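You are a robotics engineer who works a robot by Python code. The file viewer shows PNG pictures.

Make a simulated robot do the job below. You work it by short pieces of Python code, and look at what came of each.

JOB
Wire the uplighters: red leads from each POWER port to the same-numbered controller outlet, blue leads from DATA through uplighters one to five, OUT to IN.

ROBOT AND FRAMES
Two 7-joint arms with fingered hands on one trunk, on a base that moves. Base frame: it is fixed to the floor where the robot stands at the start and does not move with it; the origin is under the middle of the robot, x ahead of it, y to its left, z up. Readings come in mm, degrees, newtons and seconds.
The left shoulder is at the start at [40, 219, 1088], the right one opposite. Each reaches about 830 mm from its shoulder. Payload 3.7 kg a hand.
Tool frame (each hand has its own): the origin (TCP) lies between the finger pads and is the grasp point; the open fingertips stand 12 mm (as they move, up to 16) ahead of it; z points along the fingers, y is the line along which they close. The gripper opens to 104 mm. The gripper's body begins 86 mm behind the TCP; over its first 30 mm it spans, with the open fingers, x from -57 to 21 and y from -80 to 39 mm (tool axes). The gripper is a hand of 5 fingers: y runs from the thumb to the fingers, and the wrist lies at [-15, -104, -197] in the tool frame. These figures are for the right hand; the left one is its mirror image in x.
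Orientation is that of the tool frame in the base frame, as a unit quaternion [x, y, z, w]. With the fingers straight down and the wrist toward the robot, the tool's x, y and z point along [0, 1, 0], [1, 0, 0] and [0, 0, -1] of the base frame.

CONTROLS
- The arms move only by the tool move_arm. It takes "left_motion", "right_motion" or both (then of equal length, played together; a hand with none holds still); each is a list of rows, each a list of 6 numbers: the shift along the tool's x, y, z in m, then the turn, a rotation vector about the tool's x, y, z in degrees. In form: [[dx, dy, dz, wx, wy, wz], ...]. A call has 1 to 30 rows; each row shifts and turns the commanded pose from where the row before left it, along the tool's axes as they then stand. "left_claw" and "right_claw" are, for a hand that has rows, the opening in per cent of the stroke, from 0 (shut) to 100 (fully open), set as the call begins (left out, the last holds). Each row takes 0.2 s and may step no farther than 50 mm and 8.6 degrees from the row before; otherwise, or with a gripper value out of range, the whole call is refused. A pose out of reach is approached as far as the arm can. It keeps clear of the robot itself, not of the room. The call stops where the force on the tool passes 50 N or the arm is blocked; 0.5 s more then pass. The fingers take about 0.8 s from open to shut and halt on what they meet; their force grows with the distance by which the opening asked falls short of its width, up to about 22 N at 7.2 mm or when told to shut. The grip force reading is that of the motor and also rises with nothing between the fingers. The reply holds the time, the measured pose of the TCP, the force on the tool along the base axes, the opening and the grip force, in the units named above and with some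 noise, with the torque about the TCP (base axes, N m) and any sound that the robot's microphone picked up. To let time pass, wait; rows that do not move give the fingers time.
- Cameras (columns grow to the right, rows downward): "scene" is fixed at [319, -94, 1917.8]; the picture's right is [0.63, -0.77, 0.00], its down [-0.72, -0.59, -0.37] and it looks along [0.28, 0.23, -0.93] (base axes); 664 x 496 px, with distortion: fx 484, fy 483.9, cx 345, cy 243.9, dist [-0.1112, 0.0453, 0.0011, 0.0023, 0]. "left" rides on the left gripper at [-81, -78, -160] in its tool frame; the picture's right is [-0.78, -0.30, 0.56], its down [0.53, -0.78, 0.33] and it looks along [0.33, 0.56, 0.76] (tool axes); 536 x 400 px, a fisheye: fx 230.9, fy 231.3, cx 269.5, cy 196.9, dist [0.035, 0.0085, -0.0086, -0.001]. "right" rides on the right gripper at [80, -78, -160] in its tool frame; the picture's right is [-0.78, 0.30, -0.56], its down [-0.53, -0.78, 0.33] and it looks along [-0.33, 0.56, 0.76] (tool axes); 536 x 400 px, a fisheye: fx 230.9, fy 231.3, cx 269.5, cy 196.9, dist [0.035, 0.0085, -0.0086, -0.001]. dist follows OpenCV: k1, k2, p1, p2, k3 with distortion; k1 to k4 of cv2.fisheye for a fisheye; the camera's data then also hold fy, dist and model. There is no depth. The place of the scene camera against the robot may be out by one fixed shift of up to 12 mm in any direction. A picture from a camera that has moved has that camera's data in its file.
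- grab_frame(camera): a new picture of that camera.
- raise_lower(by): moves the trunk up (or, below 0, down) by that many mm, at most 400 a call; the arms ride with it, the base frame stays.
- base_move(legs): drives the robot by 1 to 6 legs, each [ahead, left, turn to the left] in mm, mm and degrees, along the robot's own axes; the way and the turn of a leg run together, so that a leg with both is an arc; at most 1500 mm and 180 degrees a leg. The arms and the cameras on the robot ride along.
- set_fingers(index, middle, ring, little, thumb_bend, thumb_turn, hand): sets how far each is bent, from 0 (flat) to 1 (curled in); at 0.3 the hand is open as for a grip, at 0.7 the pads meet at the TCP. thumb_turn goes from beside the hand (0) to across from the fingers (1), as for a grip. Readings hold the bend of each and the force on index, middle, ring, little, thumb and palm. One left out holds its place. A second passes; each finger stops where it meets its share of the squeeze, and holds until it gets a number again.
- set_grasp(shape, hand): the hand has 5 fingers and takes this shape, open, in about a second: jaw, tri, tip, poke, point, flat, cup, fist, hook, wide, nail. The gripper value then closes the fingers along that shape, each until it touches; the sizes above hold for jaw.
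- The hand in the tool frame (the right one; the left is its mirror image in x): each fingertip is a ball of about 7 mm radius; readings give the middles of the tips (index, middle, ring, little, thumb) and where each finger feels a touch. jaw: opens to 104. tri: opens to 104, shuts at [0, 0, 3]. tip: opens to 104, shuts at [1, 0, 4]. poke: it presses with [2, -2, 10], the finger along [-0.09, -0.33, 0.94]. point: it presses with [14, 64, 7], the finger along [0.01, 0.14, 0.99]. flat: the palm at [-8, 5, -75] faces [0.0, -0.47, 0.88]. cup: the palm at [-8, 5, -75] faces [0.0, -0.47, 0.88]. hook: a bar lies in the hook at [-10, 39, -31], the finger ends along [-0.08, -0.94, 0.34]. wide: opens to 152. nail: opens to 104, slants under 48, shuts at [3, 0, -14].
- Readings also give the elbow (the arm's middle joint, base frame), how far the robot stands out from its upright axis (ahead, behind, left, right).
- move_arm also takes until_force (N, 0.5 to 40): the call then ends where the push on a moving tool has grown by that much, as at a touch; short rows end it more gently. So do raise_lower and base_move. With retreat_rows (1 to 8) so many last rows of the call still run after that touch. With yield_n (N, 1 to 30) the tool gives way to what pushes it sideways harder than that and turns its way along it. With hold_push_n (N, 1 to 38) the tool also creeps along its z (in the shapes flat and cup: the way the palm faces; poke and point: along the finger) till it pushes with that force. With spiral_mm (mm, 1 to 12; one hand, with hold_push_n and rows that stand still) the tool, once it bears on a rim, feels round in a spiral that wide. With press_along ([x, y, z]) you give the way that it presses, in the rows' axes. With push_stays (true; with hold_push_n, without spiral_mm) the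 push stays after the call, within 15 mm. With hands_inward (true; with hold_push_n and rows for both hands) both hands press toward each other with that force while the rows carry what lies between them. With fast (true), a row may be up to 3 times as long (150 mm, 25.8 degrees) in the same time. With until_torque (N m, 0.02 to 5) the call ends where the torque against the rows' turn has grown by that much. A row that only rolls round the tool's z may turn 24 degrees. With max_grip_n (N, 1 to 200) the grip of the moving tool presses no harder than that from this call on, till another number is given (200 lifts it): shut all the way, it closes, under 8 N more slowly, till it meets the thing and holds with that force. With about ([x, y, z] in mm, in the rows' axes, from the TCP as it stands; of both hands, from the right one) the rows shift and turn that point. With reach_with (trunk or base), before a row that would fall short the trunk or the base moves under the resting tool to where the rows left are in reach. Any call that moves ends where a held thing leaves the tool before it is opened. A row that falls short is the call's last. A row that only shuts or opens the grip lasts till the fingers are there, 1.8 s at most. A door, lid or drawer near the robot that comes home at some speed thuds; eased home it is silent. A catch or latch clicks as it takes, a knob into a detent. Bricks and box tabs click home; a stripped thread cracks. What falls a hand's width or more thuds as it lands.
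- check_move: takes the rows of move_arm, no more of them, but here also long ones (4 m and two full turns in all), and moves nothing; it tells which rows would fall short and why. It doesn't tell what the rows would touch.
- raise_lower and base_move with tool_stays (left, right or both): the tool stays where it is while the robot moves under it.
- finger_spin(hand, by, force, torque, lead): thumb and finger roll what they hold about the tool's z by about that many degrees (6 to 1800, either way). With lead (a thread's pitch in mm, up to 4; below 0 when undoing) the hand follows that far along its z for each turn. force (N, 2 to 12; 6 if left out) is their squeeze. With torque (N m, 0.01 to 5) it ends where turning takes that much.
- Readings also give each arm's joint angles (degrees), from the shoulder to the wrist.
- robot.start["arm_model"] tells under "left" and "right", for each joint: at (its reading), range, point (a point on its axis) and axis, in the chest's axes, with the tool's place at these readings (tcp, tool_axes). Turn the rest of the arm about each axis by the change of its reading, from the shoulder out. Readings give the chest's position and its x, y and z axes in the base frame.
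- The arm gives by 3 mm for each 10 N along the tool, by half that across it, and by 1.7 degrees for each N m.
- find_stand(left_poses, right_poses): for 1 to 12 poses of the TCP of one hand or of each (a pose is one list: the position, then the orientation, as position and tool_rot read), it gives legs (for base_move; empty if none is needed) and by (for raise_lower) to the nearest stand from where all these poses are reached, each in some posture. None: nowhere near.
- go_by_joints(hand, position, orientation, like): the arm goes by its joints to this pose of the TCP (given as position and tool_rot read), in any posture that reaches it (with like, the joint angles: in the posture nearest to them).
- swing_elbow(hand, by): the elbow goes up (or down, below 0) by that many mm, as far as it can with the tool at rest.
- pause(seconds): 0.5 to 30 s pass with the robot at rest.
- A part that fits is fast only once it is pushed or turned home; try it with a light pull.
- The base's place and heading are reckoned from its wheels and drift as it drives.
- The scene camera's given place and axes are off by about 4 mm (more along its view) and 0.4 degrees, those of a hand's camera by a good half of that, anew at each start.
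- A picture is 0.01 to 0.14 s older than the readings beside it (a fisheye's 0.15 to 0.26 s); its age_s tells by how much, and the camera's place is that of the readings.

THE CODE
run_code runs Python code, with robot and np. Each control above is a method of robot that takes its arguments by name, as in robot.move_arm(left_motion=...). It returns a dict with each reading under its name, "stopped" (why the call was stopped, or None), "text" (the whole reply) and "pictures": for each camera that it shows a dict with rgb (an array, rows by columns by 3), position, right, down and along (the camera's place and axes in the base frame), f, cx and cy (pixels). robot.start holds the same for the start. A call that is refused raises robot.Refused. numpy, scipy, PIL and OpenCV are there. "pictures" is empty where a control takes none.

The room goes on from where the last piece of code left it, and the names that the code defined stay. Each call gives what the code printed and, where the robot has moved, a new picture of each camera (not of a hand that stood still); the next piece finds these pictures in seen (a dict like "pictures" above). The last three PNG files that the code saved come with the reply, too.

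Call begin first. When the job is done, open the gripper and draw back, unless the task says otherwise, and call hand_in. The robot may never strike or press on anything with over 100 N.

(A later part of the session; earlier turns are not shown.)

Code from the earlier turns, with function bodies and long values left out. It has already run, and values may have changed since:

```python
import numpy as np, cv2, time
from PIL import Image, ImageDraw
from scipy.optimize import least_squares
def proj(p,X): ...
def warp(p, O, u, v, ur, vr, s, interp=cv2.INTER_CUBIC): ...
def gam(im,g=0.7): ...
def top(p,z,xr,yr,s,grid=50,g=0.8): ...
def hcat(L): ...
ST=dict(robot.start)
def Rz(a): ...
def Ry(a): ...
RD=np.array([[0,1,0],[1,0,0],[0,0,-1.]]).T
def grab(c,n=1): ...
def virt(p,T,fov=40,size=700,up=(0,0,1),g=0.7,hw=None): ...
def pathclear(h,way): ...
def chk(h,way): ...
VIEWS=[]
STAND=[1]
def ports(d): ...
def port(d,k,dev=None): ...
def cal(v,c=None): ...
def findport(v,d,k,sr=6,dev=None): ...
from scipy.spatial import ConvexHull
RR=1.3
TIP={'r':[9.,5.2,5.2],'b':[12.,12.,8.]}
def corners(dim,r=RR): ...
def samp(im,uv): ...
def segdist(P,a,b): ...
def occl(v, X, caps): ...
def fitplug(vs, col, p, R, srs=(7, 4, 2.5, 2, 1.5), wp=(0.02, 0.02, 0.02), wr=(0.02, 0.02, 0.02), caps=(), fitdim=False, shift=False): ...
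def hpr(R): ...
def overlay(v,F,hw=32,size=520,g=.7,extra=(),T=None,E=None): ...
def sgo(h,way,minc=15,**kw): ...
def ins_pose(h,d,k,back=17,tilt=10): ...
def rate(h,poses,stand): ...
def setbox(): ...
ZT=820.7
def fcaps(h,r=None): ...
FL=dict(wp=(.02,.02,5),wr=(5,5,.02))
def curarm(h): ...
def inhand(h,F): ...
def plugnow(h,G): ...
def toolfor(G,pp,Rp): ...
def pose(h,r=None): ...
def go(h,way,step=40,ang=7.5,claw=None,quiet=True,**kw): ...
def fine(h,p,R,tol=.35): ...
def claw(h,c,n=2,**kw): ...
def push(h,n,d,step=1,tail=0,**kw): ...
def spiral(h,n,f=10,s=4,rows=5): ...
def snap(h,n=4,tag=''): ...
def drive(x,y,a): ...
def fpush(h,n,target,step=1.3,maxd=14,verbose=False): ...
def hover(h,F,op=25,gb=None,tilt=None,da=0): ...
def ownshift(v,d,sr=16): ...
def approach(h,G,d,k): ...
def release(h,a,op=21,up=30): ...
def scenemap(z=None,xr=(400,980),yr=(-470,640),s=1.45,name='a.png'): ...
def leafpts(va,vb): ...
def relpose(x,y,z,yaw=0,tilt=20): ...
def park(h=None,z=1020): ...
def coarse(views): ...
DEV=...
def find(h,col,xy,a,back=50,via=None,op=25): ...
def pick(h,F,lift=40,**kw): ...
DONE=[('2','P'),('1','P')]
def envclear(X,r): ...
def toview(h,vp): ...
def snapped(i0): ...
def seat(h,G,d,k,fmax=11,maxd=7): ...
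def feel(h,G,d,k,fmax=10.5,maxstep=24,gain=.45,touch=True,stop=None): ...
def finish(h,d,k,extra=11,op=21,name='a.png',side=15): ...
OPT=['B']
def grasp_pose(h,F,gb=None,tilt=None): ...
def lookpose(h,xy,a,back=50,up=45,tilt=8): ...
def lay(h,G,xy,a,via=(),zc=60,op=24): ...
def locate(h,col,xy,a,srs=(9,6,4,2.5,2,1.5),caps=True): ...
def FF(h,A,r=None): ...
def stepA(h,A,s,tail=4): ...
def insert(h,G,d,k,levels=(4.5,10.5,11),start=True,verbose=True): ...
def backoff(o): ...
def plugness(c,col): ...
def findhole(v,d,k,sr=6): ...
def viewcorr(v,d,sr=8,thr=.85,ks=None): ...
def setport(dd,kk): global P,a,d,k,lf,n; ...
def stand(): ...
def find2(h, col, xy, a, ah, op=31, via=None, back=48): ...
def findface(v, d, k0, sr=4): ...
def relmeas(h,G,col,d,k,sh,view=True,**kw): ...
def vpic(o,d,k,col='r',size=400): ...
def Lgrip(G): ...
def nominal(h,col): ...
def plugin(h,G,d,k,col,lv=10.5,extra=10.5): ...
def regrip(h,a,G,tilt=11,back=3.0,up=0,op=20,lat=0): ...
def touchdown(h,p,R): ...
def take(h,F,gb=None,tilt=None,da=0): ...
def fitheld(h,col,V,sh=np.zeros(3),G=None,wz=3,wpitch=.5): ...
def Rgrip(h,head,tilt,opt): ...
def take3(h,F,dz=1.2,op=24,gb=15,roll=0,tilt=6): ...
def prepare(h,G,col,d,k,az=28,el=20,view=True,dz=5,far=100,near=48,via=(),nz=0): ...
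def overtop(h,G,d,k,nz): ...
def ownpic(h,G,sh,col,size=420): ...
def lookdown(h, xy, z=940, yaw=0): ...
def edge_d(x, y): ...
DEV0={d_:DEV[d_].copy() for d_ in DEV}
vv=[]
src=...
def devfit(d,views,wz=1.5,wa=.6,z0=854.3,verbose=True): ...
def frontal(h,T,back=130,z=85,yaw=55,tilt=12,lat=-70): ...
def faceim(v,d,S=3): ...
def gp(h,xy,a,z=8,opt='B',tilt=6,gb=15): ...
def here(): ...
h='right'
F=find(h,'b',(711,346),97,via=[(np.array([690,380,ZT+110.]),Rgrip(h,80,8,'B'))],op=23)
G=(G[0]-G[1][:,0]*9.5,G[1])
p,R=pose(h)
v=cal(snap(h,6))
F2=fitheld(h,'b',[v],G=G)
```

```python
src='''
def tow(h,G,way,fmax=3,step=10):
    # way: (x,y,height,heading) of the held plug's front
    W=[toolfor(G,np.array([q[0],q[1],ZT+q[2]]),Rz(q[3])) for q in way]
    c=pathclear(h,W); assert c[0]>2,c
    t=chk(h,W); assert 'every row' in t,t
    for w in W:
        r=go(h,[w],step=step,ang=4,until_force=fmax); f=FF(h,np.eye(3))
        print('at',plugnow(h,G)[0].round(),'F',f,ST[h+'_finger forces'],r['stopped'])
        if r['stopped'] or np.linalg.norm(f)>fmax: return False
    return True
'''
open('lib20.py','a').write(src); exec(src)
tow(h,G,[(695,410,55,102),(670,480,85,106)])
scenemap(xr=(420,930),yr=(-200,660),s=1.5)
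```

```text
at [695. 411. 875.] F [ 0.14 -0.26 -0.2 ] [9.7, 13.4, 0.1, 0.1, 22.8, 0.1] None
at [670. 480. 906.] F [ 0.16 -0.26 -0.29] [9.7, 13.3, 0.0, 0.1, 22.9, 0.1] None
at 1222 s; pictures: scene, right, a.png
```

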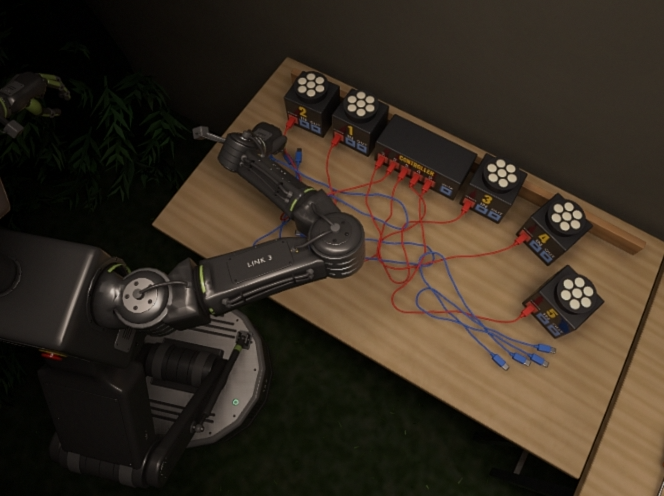

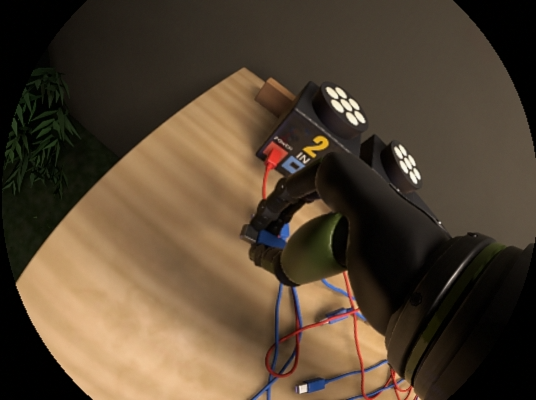

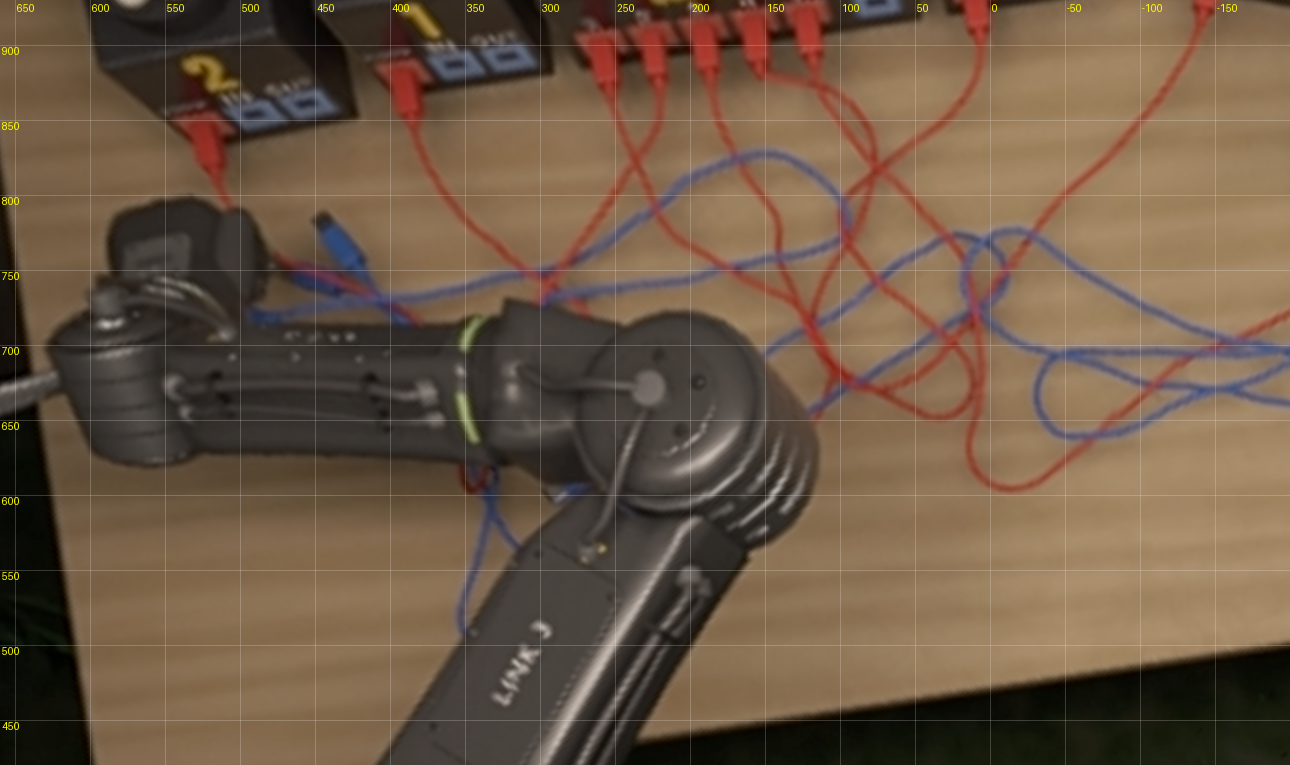

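```python
tow(h,G,[(640,560,120,110),(610,640,150,110)])
scenemap(xr=(420,930),yr=(-200,660),s=1.5)
```

```text
at [639. 560. 941.] F [ 0.36 -0.95 -0.43] [9.8, 13.0, 0.0, 0.1, 22.4, 0.0] None
at [610. 641. 971.] F [ 0.26 -0.7  -0.5 ] [6.8, 9.0, 0.1, 0.1, 15.5, 0.0] None
at 1234 s; pictures: scene, right, a.png
```

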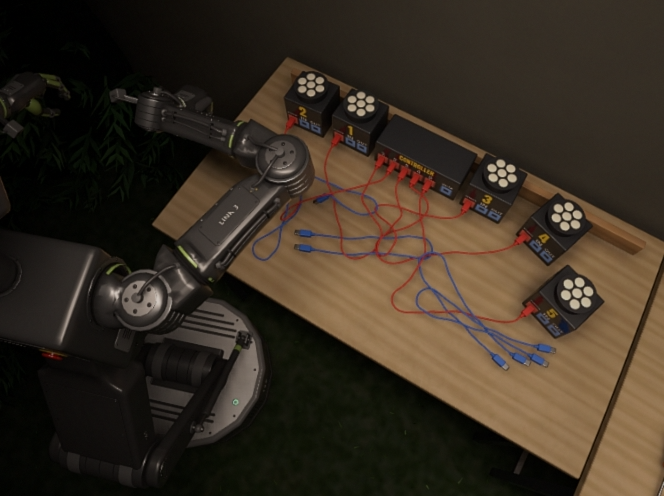

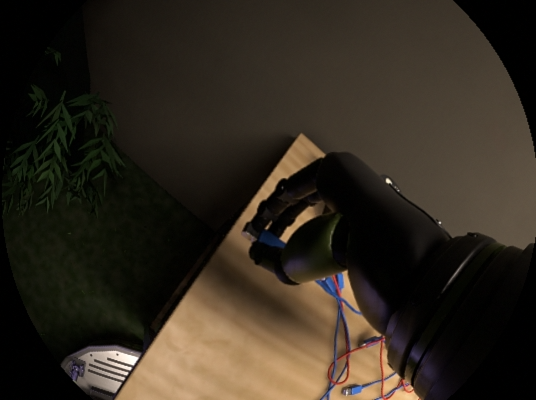

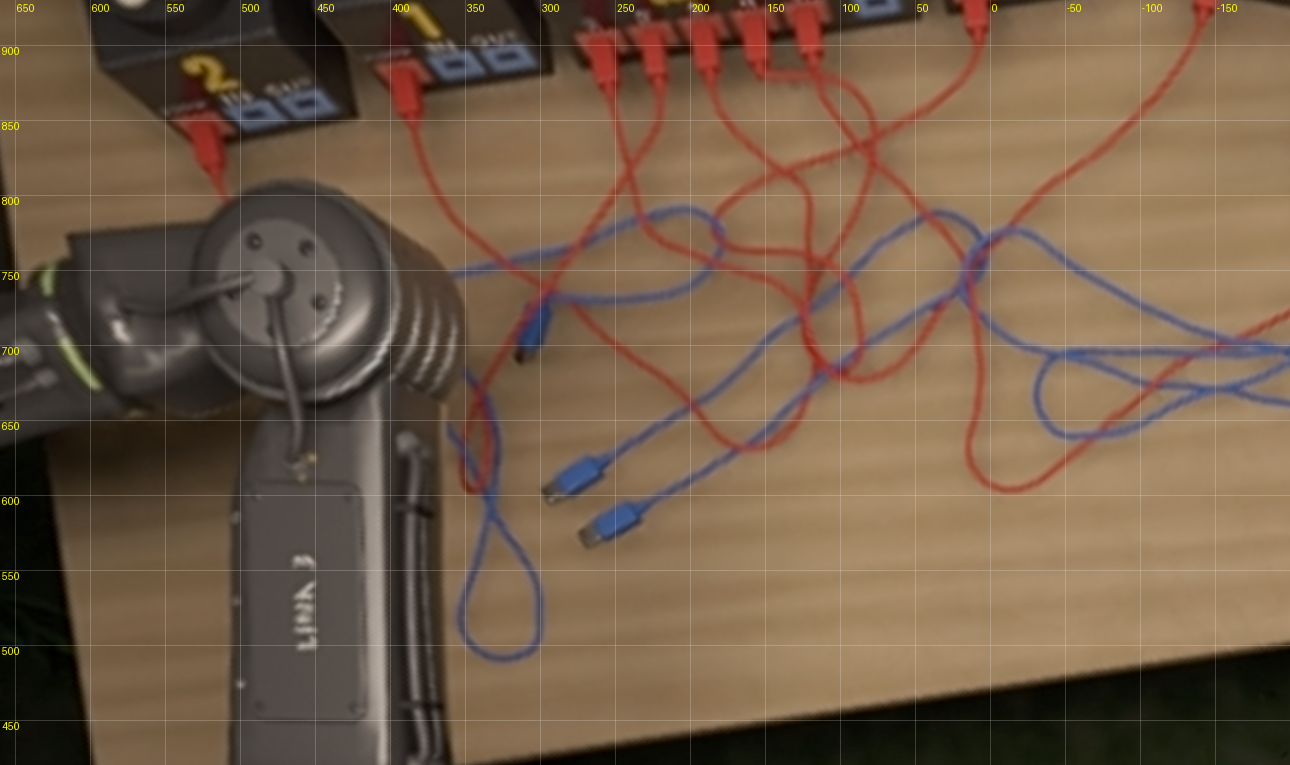

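```python
print(ST[h+'_touch'],ST[h+'_fingertips'],ST[h+'_gripper_width'])
go(h,[toolfor(G,np.array([615,585,ZT+40]),Rz(110))],step=12); print(ST[h+'_finger forces'],FF(h,np.eye(3)))
v=cal(snap(h,6)); pp,Rp=plugnow(h,G); overlay(v,dict(p=pp,R=Rp,col='b'),hw=40,g=.5).save('b.png')
sc=grab('scene',10); top(sc,ZT+8,(650,900),(30,350),3.6,g=.7).save('a.png')
```

```text
[[9.1, 5.9, 3.5], [-8.0, 7.0, 3.5], None, None, [-0.1, -8.0, 3.8]] [[8.1, 9.8, 4.0], [-8.7, 11.4, 3.7], [-25.0, -4.7, -65.8], [-36.8, -5.9, -70.2], [0.5, -12.8, 3.3]] 6.4
[6.4, 13.0, 0.0, 0.1, 19.3, 0.0] [-0.08  0.08  0.17]
at 1238 s; pictures: scene, right, b.png, a.png
```

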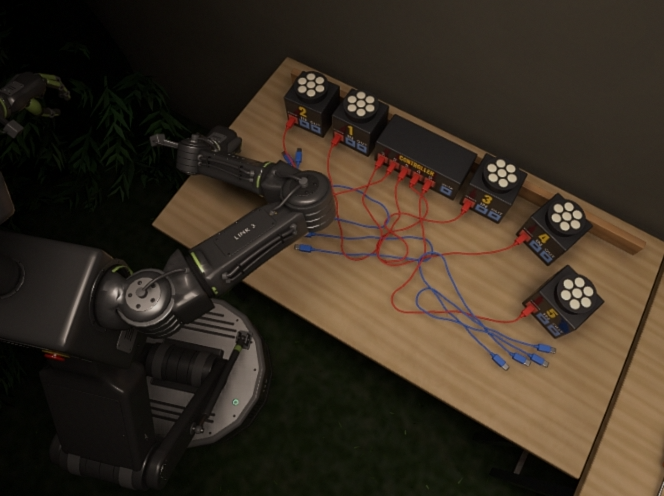

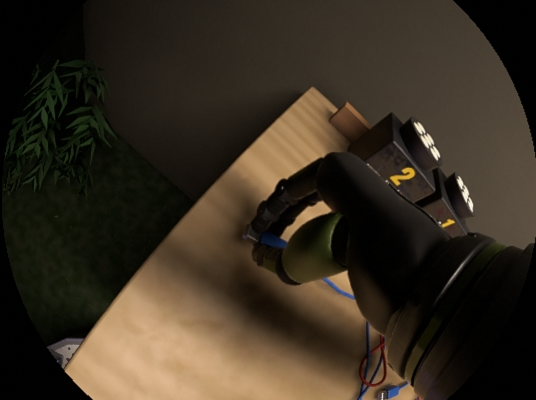

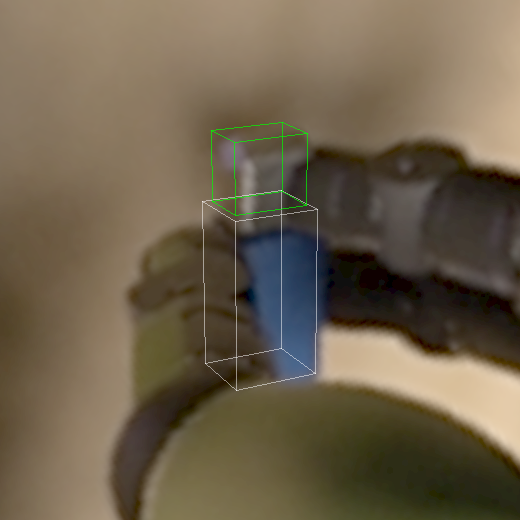

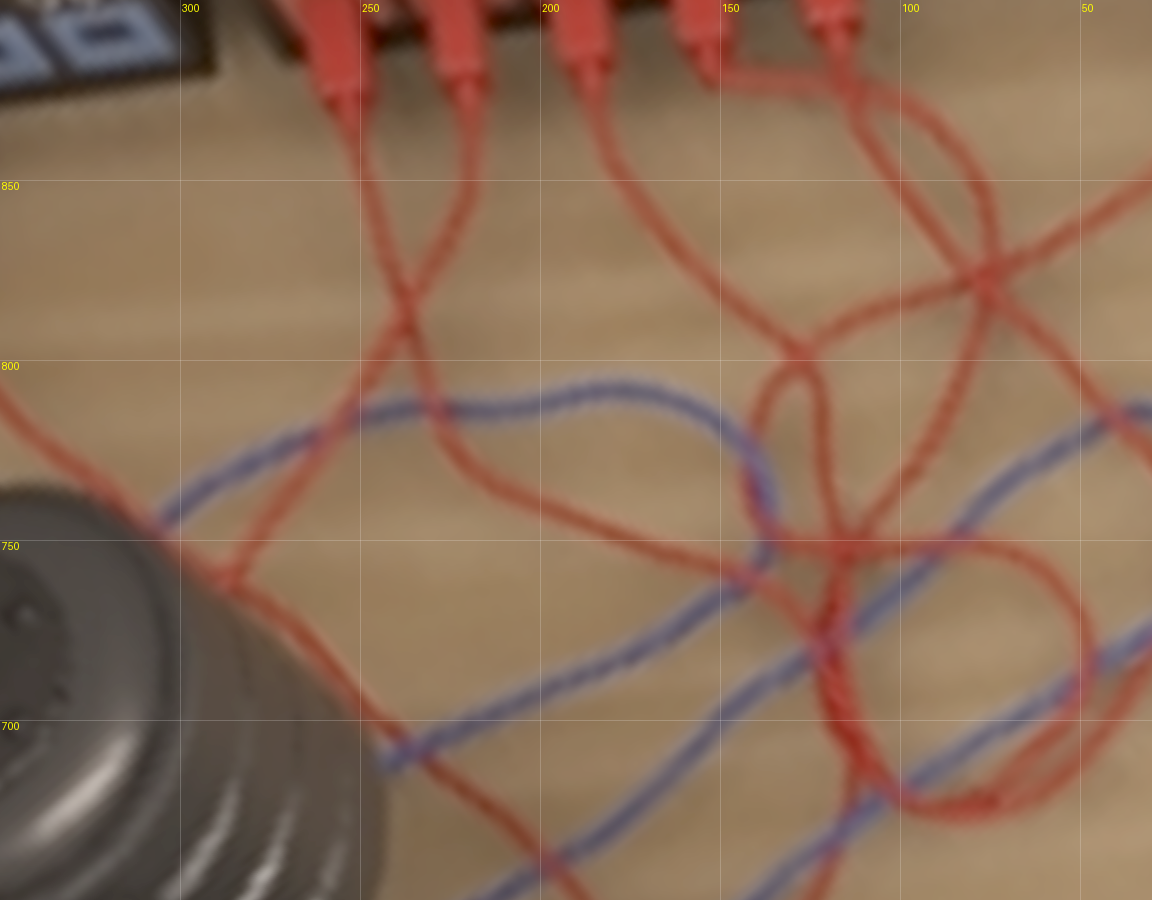

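```python
G=(G[0]-G[1][:,0]*3,G[1])
lay(h,G,(625,560),105,zc=25)
p,R=pose(h)
sgo(h,[(p+[0,0,50],R),(np.array([640,330,ZT+110.]),Rgrip(h,80,8,'B'))]); va=cal(snap(h,6))
sgo(h,[(np.array([740,120,ZT+75.]),Rgrip(h,60,0,'B'))]); vb=cal(snap(h,6))
print(va['position'],vb['position'])
top(va,ZT+5,(520,860),(180,600),2.6,g=.7).save('b.png'); top(vb,ZT+8,(620,880),(60,360),3.6,g=.7).save('a.png')
```

```text
laid at z 833.7 833.2
[ 566.47  397.75 1096.43] [ 708.19  229.48 1050.39]
at 1249 s; pictures: scene, right, b.png, a.png
```

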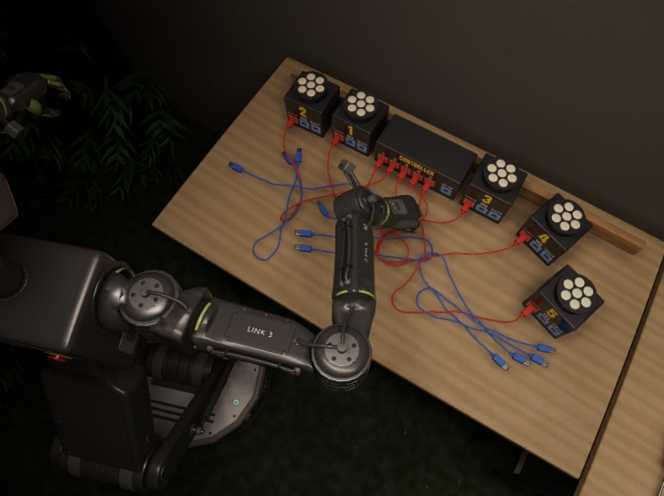

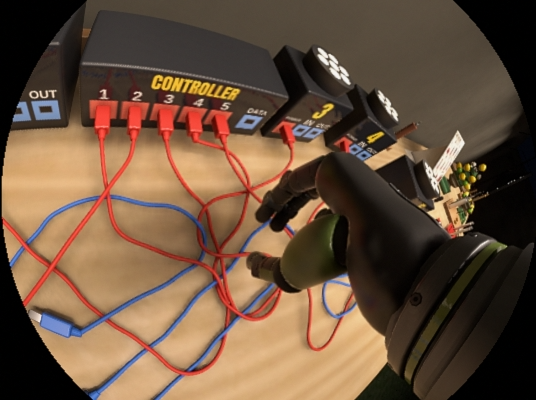

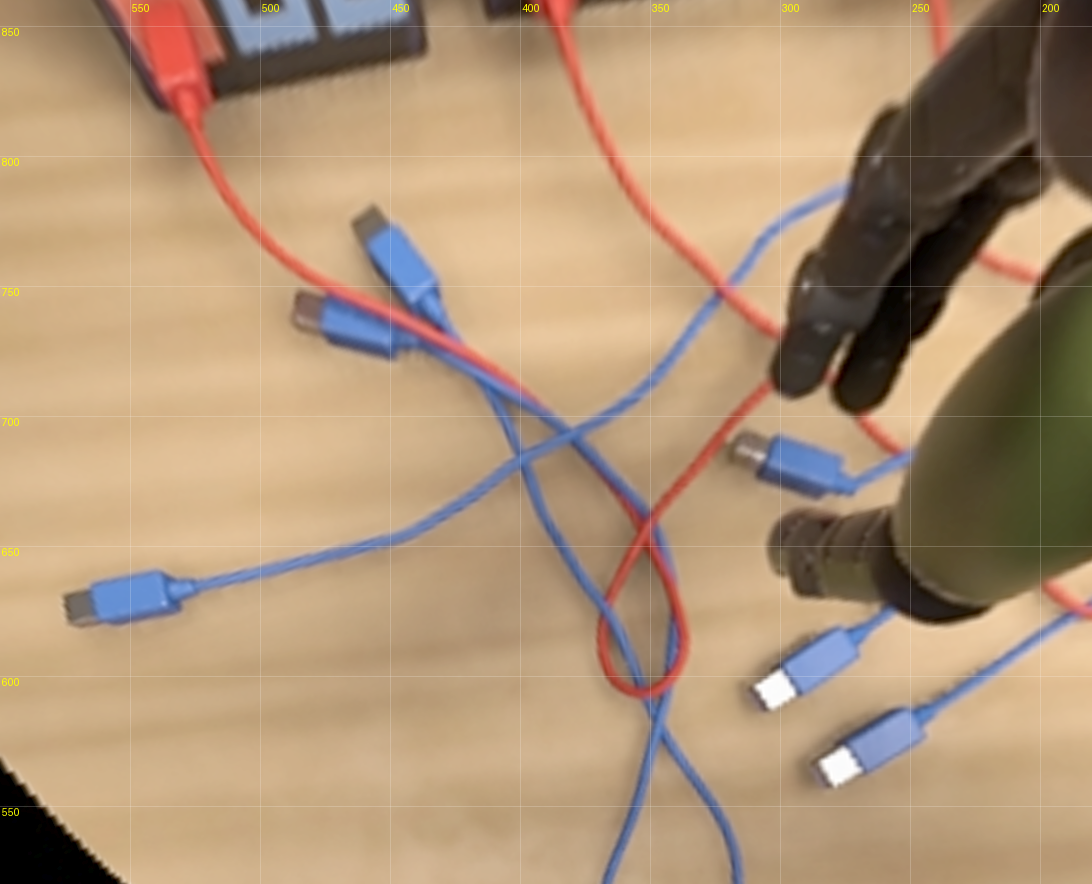

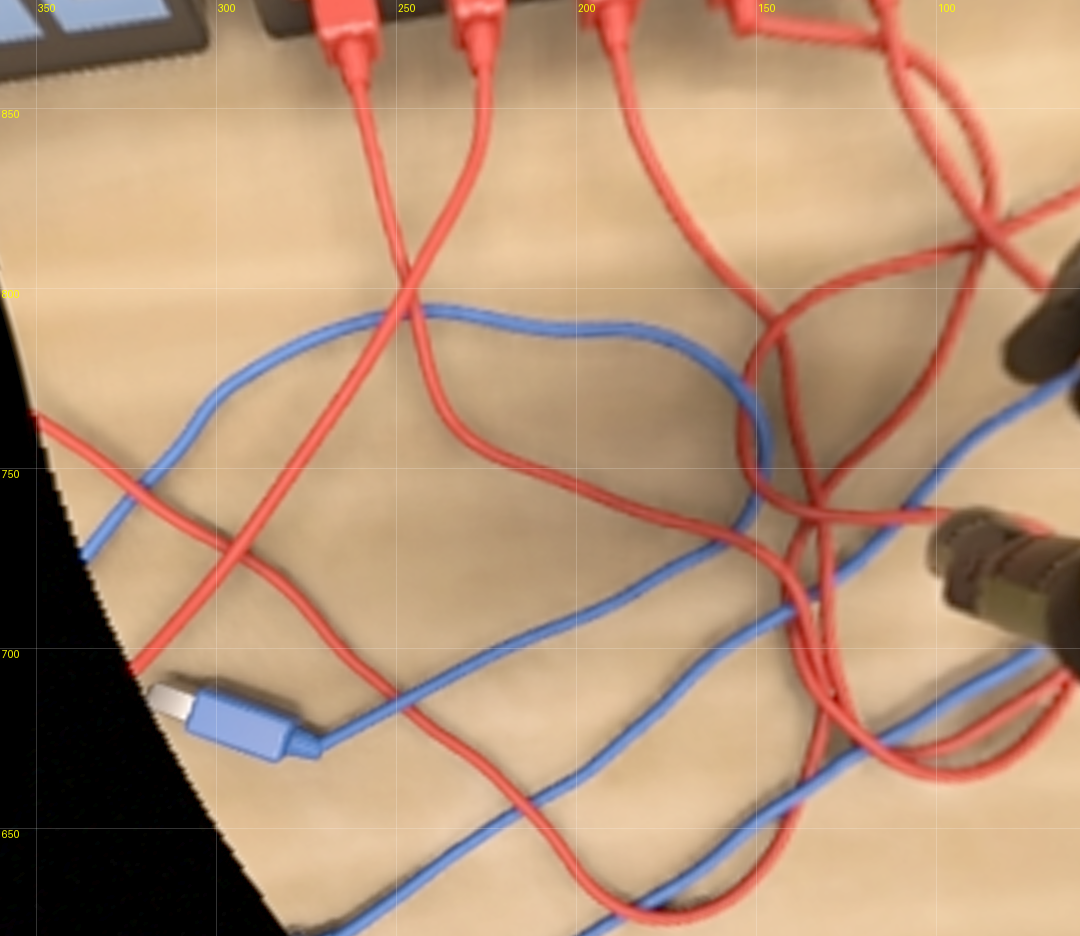

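```python
sgo(h,[(np.array([740,120,ZT+110.]),Rgrip(h,60,0,'B')),(np.array([745,-50,ZT+85.]),Rgrip(h,60,0,'B'))]); vc_=cal(snap(h,6))
sgo(h,[(np.array([690,-150,ZT+85.]),Rgrip(h,55,0,'B'))]); vd=cal(snap(h,6))
print(vc_['position'],vd['position'])
top(vc_,ZT+6,(590,860),(-70,200),3.8,g=.7).save('a.png'); top(vd,ZT+6,(570,840),(-200,90),3.6,g=.7).save('b.png')
```

```text
[ 713.23   60.29 1061.11] [ 668.51  -37.57 1059.93]
at 1252 s; pictures: scene, right, a.png, b.png
```

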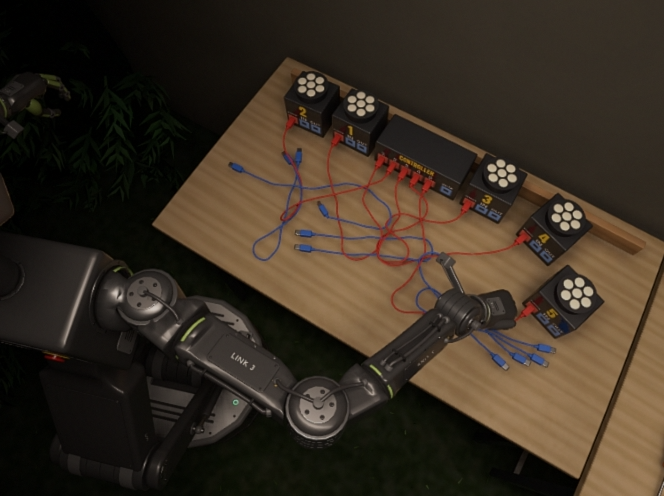

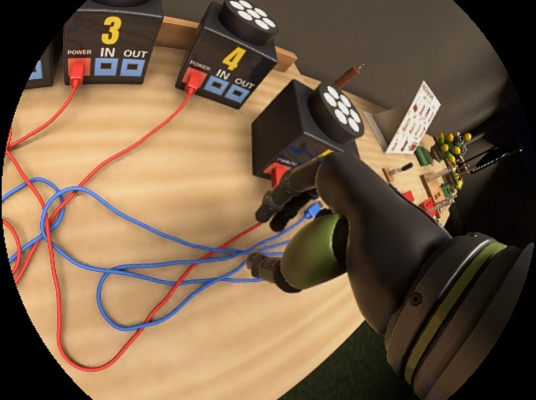

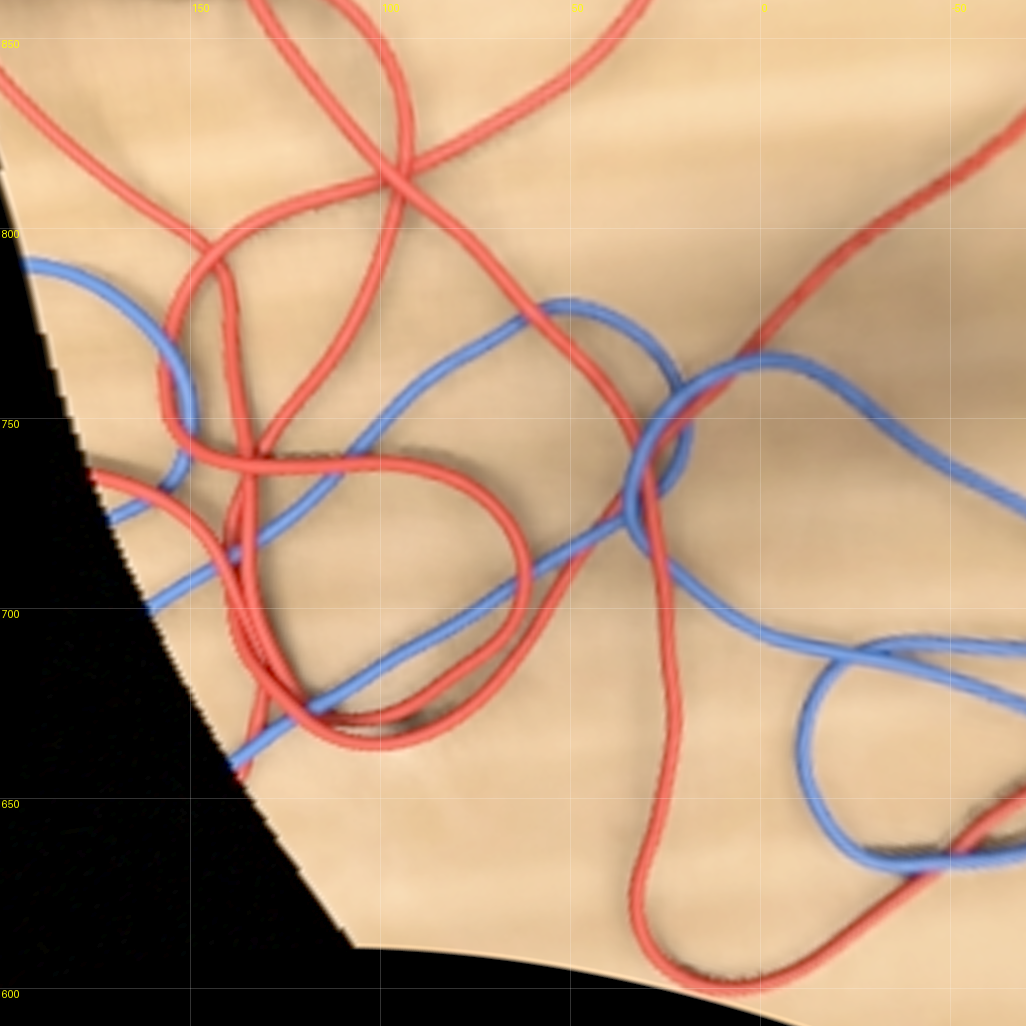

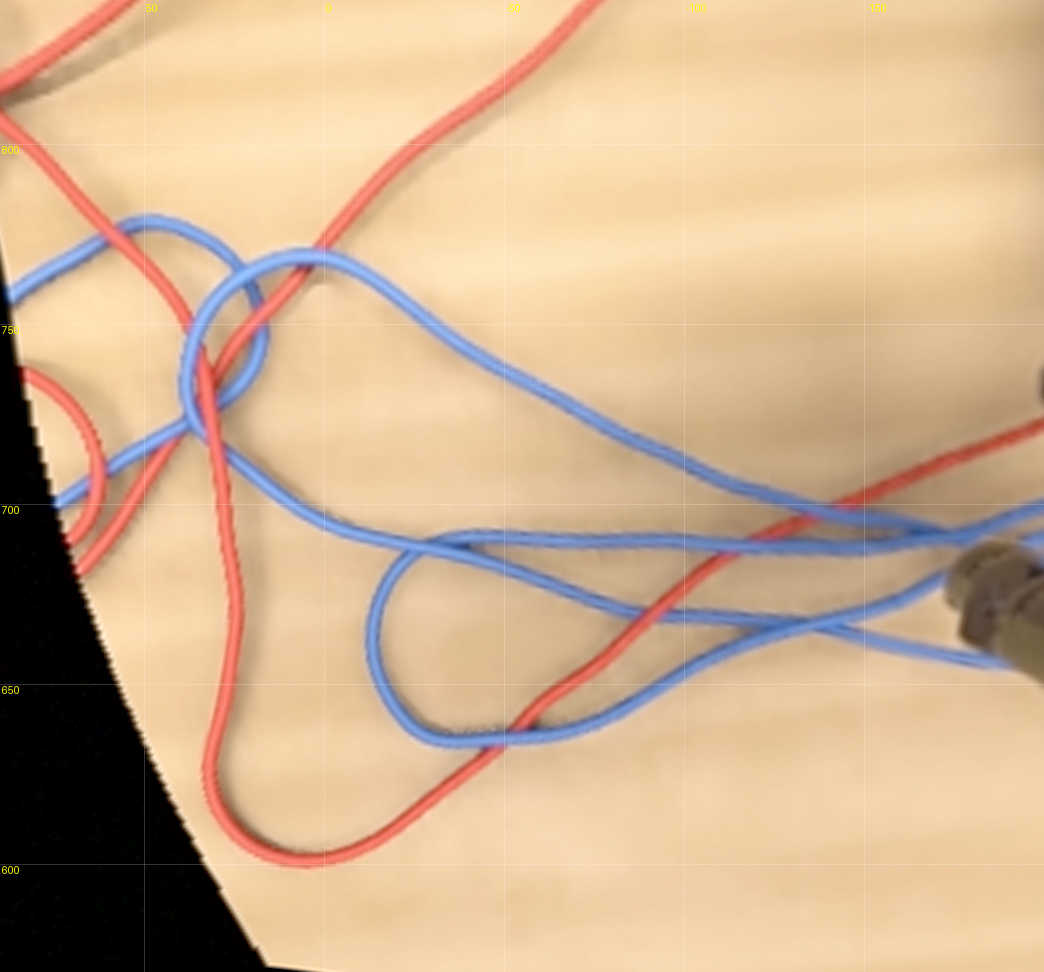

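```python
for d_ in '345': devfit(d_,here())
PS=[('1','I'),('1','O'),('2','I'),('2','O'),('C','D'),('3','I')]
PK=[gp('right',(686,307),72),gp('right',(600,291),122),gp('right',(573,263),122),gp('right',(769,452),35),gp('right',(625,560),105)]
for s in[(120,460,29),(150,390,25),(170,350,22),(170,350,30),(200,320,20),(200,320,30),(150,330,22)]:
    print(s,round(np.hypot(s[0]-419,s[1]-539)),rate('right',[ins_pose('right',*p) for p in PS],(*s,1150)),rate('right',PK,(*s,1150)))
```

```text
3 7 [917.    -7.21 854.3    8.62] rms 0.64 [-0.2 -0.4  0.1 -0.4 -0.2 -0.4  0.2  1.6  0.1  1.6 -0.2 -0.2 -0.  -0.2]
4 4 [ 920.65 -160.4   854.32  -11.28] rms 0.55 [-0.7  0.6 -0.5  0.7  0.3 -0.6  0.5 -0.5]
5 not seen
(120, 460, 29) 309 [25, 26, 20, 21, 31, -99] [21, 18, 15, 27, 27]
(150, 390, 25) 308 [21, 22, 7, 19, 28, 30] [20, 11, 7, 23, 35]
(170, 350, 22) 313 [19, 20, -99, -7, 29, 31] [22, 10, 5, 20, 33]
(170, 350, 30) 313 [17, 18, 15, 15, 27, 31] [15, 5, -99, 20, 30]
(200, 320, 20) 310 [15, 17, -99, -99, 28, 28] [21, 7, -99, 18, 31]
(200, 320, 30) 310 [15, 15, 12, 11, 26, 27] [13, -99, -99, 17, 27]
(150, 330, 22) 341 [-7, 15, -99, -99, 30, 30] [24, 14, 8, 20, 36]
at 1252 s; pictures: none, as the robot has not moved
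```

```python
sgo(h,[(np.array([690,50,ZT+120.]),Rgrip(h,60,4,'B')),(np.array([680,230,ZT+110.]),Rgrip(h,70,6,'B'))])
F=find(h,'c',(686,307),72,op=42); print(F['ok'],F['p'],hpr(F['R']),ST[h+'_fingertips'])
```

```text
plug [682.28 305.13 827.9 ] 70.3 [(53, 60)] 0.11
plug [682.81 305.74 827.89] 70.6 [(39, 61)] 0.2
True [682.81 305.74 827.89] [70.4 -0.   0. ] [[8.6, 28.5, 3.3], [-8.2, 28.5, 4.0], [-25.2, -6.4, -55.0], [-36.2, -8.0, -62.0], [-0.3, -29.8, 3.2]]
at 1260 s; pictures: scene, right, a.png
```

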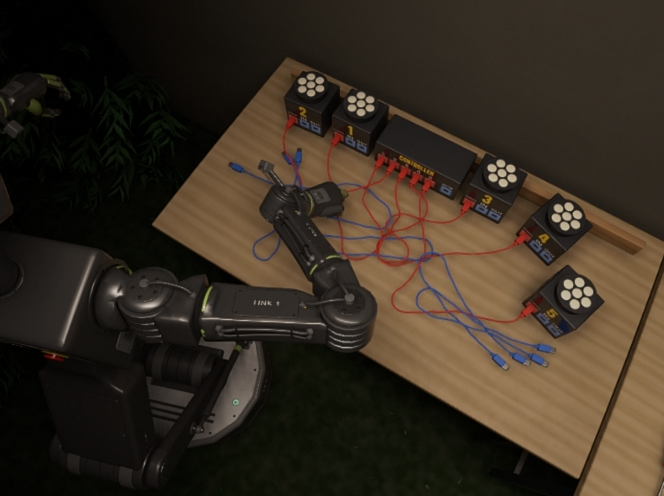

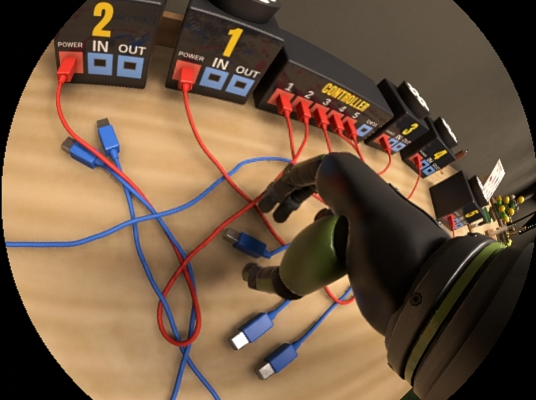

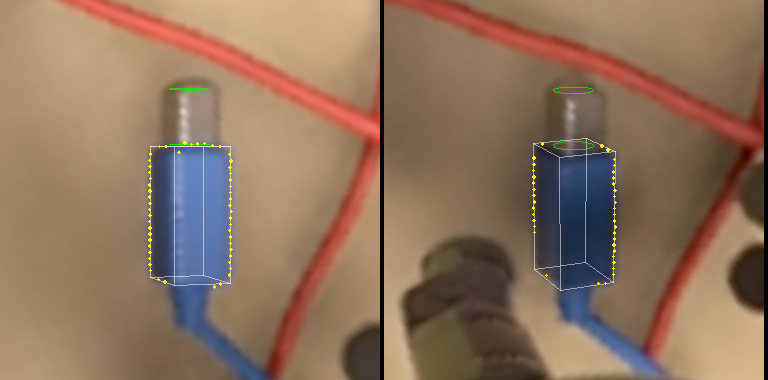

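```python
src='''
def tipover(h,F,side='fingers',zc=12.3,travel=15,rise=7.5):
    a=hpr(F['R'])[0]; R=Rgrip(h,a,2,OPT[0]); T=np.array(ST[h+'_fingertips']); ball=(T[0]+T[1])/2 if side=='fingers' else T[4]
    u=R[:,1]*(-1 if side=='fingers' else 1); u[2]=0; u/=np.linalg.norm(u)
    c=F['p']-Rz(a)[:,0]*13.5; c[2]=ZT+zc; b0=c-u*17; p=b0-R@ball; up=np.array([0,0,1.])
    sgo(h,[(p+up*22,R)],minc=2); go(h,[(p+up*5,R)],step=6); fine(h,p+up*5,R); go(h,[(p,R)],step=2)
    r=go(h,[(p+u*3.5,R),(p+u*(3.5+travel)+up*rise,R),(p+u*(6+travel)+up*(rise+4),R)],step=1.2); print(r[h+'_finger forces'])
    go(h,[(p+u*(6+travel)+up*35,R)],step=8); return c+u*13.5+Rz(a)[:,0]*13.5
'''
open('lib20.py','a').write(src); exec(src)
q=tipover(h,F)
w=lookpose(h,q,70,tilt=10); sgo(h,[w],minc=3); v=cal(snap(h,6)); virt(v,np.r_[q[:2],ZT+6]-Rz(70)[:,0]*10,hw=45,size=560,up=Rz(70)[:,0]).save('a.png'); print(q)
```

```text
[0.0, 0.0, 0.1, 0.0, 0.0, 0.1]
[670.09 310.27 833.  ]
at 1269 s; pictures: scene, right, a.png
```

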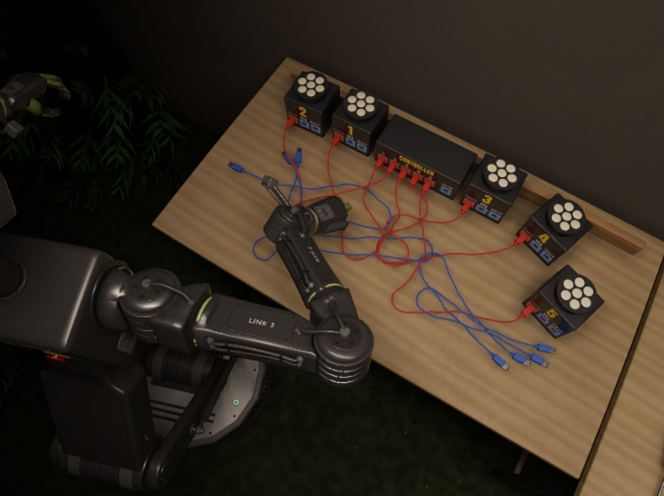

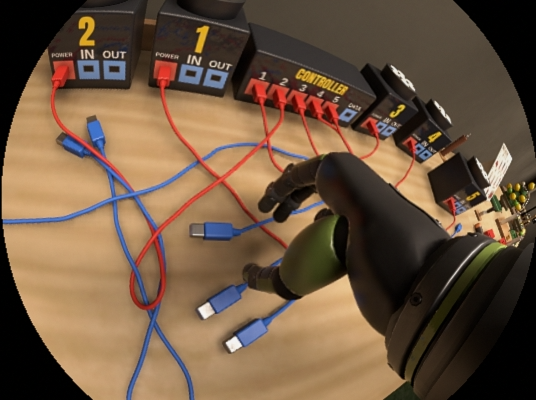

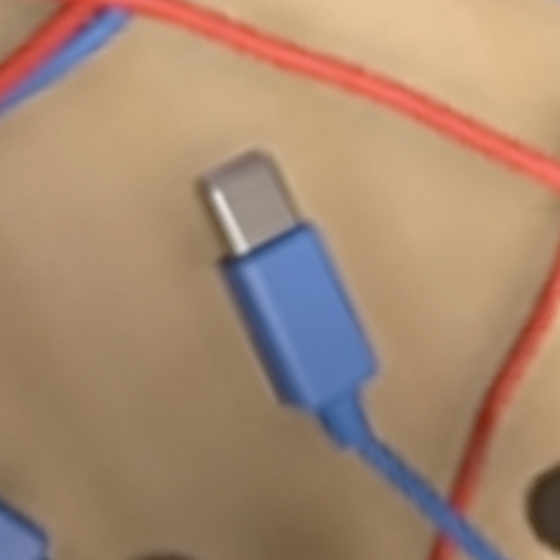

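```python
src='''
def shiftall(ref,D0):
    dd=np.mean([DEV[d][:2]-D0[d][:2] for d in ref],0)
    for d in DEV:
        if d not in ref: DEV[d][:2]=D0[d][:2]+dd
    setbox(); print('drift',dd,{d:(DEV[d]-D0[d]).round(1).tolist() for d in ref})
def survey(h,pts,lift=120):
    D0={d:DEV[d].copy() for d in DEV}; p,R=pose(h)
    if p[2]<ZT+80: go(h,[(np.r_[p[:2],ZT+90],R)])
    for d,k in pts:
        T=port(d,k); a=DEV[d][3]; sg=1 if h=='right' else -1
        for w in[(T-Rz(a)[:,0]*130-Rz(a)[:,1]*55*sg+[0,0,50],Rz(sg*-35+a)@Ry(-12)@RD),(T-Rz(a)[:,0]*115+[0,0,45],Rgrip(h,a+sg*8,8,'B'))]:
            try: sgo(h,[w]); snap(h,6)
            except Exception as e: print('skip',d,str(e)[:90])
    ref=[d for d,k in pts]
    for d in ref: devfit(d,here())
    shiftall(ref,D0)
'''
open('lib20.py','a').write(src); exec(src)
p,R=pose(h); sgo(h,[(p+[0,0,90],R)])
drive(146,394,27)
survey(h,[('1','I'),('C','D'),('3','I')])
```

```text
base [151.5, 393.1, 27.0] None
1 2 [863.01 354.99 854.31   8.58] rms 0.07 [ 0.  -0.1 -0.   0.1]
C 3 [889.91 174.04 854.35   8.61] rms 0.41 [ 0.4 -0.   0.   0.7 -0.6 -0. ]
3 6 [917.96  -9.83 854.45   8.71] rms 0.28 [-0.1 -0.   0.1 -0.1  0.2  0.5  0.2  0.5 -0.4 -0.  -0.3 -0.1]
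drift [ 1.03 -2.19] {'1': [0.3, -2.4, 0.0, 0.1], 'C': [1.8, -1.6, -0.0, 0.0], '3': [1.0, -2.6, 0.1, 0.1]}
at 1287 s; pictures: scene, right, left
```

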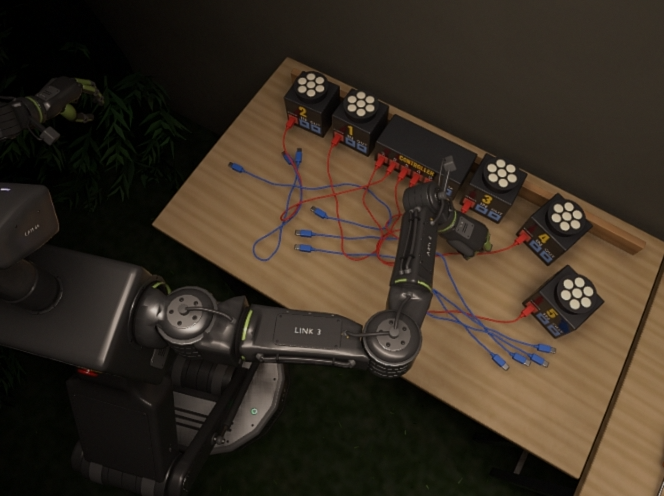

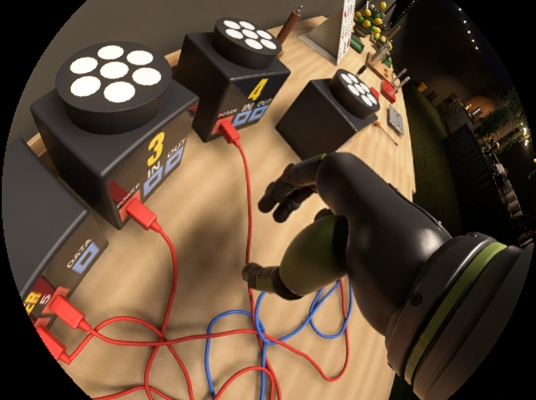

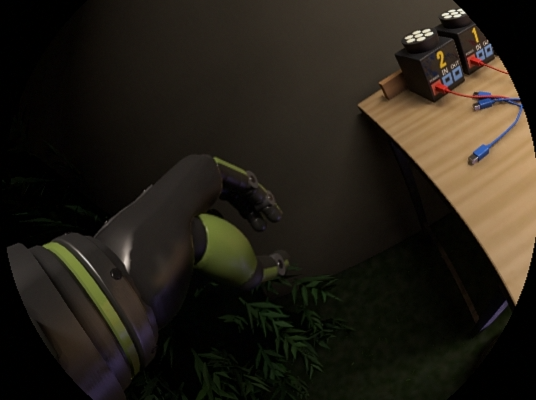

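```python
F=find(h,'b',(664,306),95,via=[(np.array([760,60,ZT+130.]),Rgrip(h,40,6,'B')),(np.array([700,220,ZT+120.]),Rgrip(h,80,8,'B'))],op=25); print(F['ok'],F['p'],hpr(F['R']))
```

```text
plug [668.76 306.95 826.86] 96.0 [(54, 61)] 0.21
plug [667.89 304.17 826.85] 96.3 [(37, 63)] 0.1
True [667.89 304.17 826.85] [96.13 -0.    0.  ]
at 1293 s; pictures: scene, right, a.png
```

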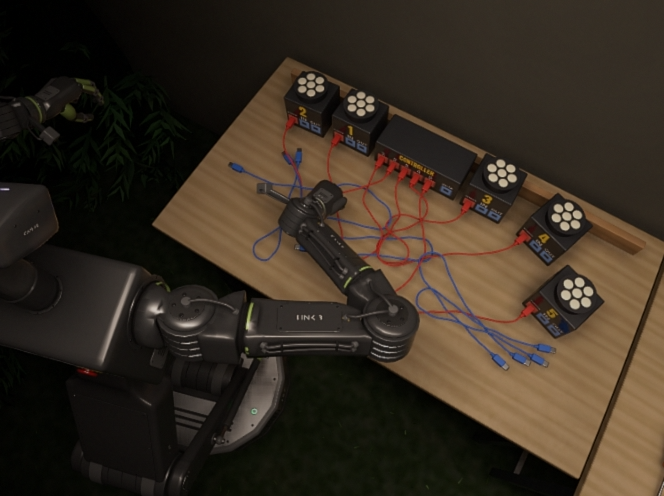

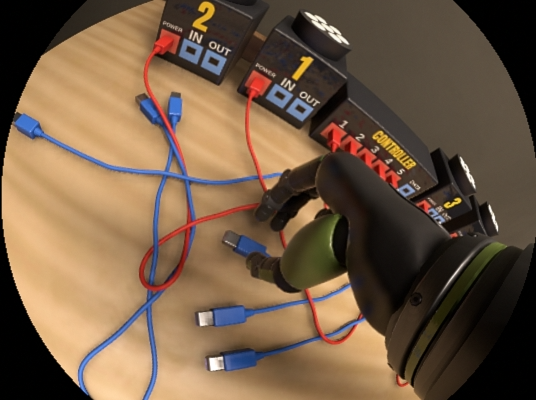

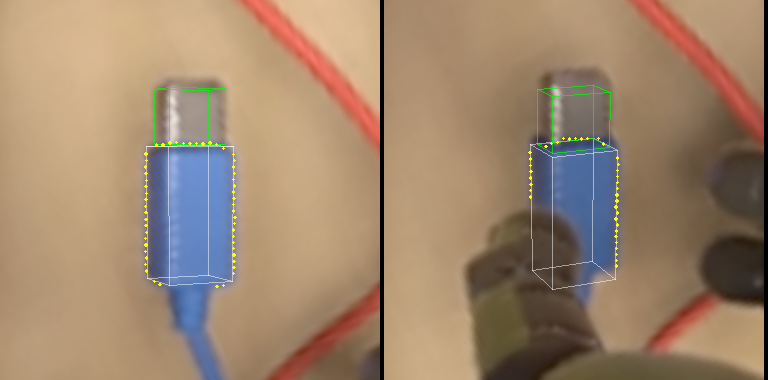

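```python
src='''
TIP['b']=[12.6,12.,8.]; TIP['c']=[12.6,8.,12.]
def edges(v,col,p,R,dim,sr,caps=()):
    Cn=corners(dim); U=proj(v,Cn@R.T+p)
    if not np.isfinite(U).all() or U.min()<3 or U[:,0].max()>v['rgb'].shape[1]-3 or U[:,1].max()>v['rgb'].shape[0]-3: return None
    hv=ConvexHull(U).vertices; cen=U.mean(0); I=[]
    for a,b in zip(hv,np.roll(hv,-1)):
        n=int(np.linalg.norm(U[a]-U[b])/1.3); I+=[(a,b,(k+.5)/n) for k in range(n)]
    I=np.array(I); a=I[:,0].astype(int); b=I[:,1].astype(int); t=I[:,2:3]
    Xl=Cn[a]*(1-t)+Cn[b]*t; el=Cn[b]-Cn[a]; rr=np.full(len(Xl),RR); hide=np.zeros(len(Xl),bool); cl=R.T@(v['position']-p)
    if col in 'bc':
        tl,tw,th=TIP[col]; dl=cl-Xl; dl/=np.linalg.norm(dl,axis=1)[:,None]
        n3=np.cross(el,dl); n3/=np.linalg.norm(n3,axis=1)[:,None]; n3*=np.sign(((Xl-[-dim[0]/2,0,0])*n3).sum(1))[:,None]
        Q=(Xl+n3*RR)[:,None]+dl[:,None]*np.linspace(0,25,26)[None,:,None]
        hide=((Q[...,0]>.2)&(Q[...,0]<tl)&(abs(Q[...,1])<tw/2+.5)&(abs(Q[...,2])<th/2+.5)).any(1)
        if cl[0]>8 and cl[2]>0:
            m=7; Xl=np.vstack([Xl,np.c_[np.zeros(m),np.linspace(-tw/2+2,tw/2-2,m),np.full(m,th/2)]]); el=np.vstack([el,np.tile([0,1.,0],(m,1))]); rr=np.r_[rr,np.zeros(m)]; hide=np.r_[hide,np.zeros(m,bool)]
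    X=Xl@R.T+p; e=el@R.T
    n3=np.cross(e,X-v['position']); n3/=np.linalg.norm(n3,axis=1)[:,None]
    n3*=np.sign(((X-(p-R[:,0]*dim[0]/2))*n3).sum(1))[:,None]; n3=n3*rr[:,None]
    u0=proj(v,X+n3); tg=proj(v,X+e*.01)-proj(v,X); n2=np.c_[-tg[:,1],tg[:,0]]; n2/=np.linalg.norm(n2,axis=1)[:,None]
    n2*=np.sign(((u0-cen)*n2).sum(1))[:,None]
    s=np.arange(-sr-2,sr+2.01,.25); Cc=samp(v['rgb'],u0[:,None]+n2[:,None]*s[None,:,None]); pl=plugness(Cc,col); k=6
    sc=np.zeros(pl.shape); sc[:,8:-8]=(pl[:,8-k:-8-k]*(1-pl[:,8+k:-8+k])*np.linalg.norm(Cc[:,6:-10]-Cc[:,10:-6],axis=2)/(np.linalg.norm(Cc[:,8:-8],axis=2)+20))
    j=sc.argmax(1); ar=np.arange(len(j)); j=np.clip(j,8,len(s)-9)
    ci=Cc[ar,j-k]; co=Cc[ar,j+k]; ok=(pl[ar,j-k]>.7)&(pl[ar,j+k]<.3)&(j>8)&(j<len(s)-9)&~hide
    W=Cc[ar[:,None],j[:,None]+np.arange(-k,k+1)]; dc=ci-co
    f=np.clip(((W-co[:,None])*dc[:,None]).sum(2)/((dc*dc).sum(1)[:,None]+1e-6),0,1)
    off=s[j]-k*.25+(f.sum(1)-.5*f[:,0]-.5*f[:,-1])*.25
    ub=proj(v,np.array([[-dim[0],0,0],[-dim[0]-14,0,0]])@R.T+p); ppm=v['f']/np.linalg.norm(p-v['position'])
    ok&=segdist(u0,ub[0],ub[1])>4.3*ppm+.5
    if len(caps): ok&=~occl(v,X+n3,caps)
    if v['model']=='fisheye': ok&=np.hypot(u0[:,0]-269.5,u0[:,1]-197)<262
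    return dict(a=Xl[ok],n3=n3[ok],n2=n2[ok],uv=(u0+n2*off[:,None])[ok],n=len(ok))
def eres(v,E,p,R,dim): return ((proj(v,E['a']@R.T+p+E['n3'])-E['uv'])*E['n2']).sum(1)
'''
open('lib21.py','w').write(src); exec(src)
L=[]
for v in [cal(VIEWS[-2]),cal(VIEWS[-1])]:
    Fx=fitplug([v],'b',F['p'],F['R'],srs=(5,4,2.5,2,1.5),caps=fcaps(h) if len(L) else (),**FL); print(Fx['p'],hpr(Fx['R']),Fx['n'],Fx['rms']); L.append(overlay(v,Fx,E=Fx['Es'][0],size=420,hw=32))
hcat(L).save('a.png')
```

```text
[668.75 306.93 826.86] [96.08  0.    0.01] [(54, 61)] 0.2
[667.68 306.43 826.85] [96.13 -0.    0.  ] [(39, 70)] 0.09
at 1293 s; pictures: a.png
```

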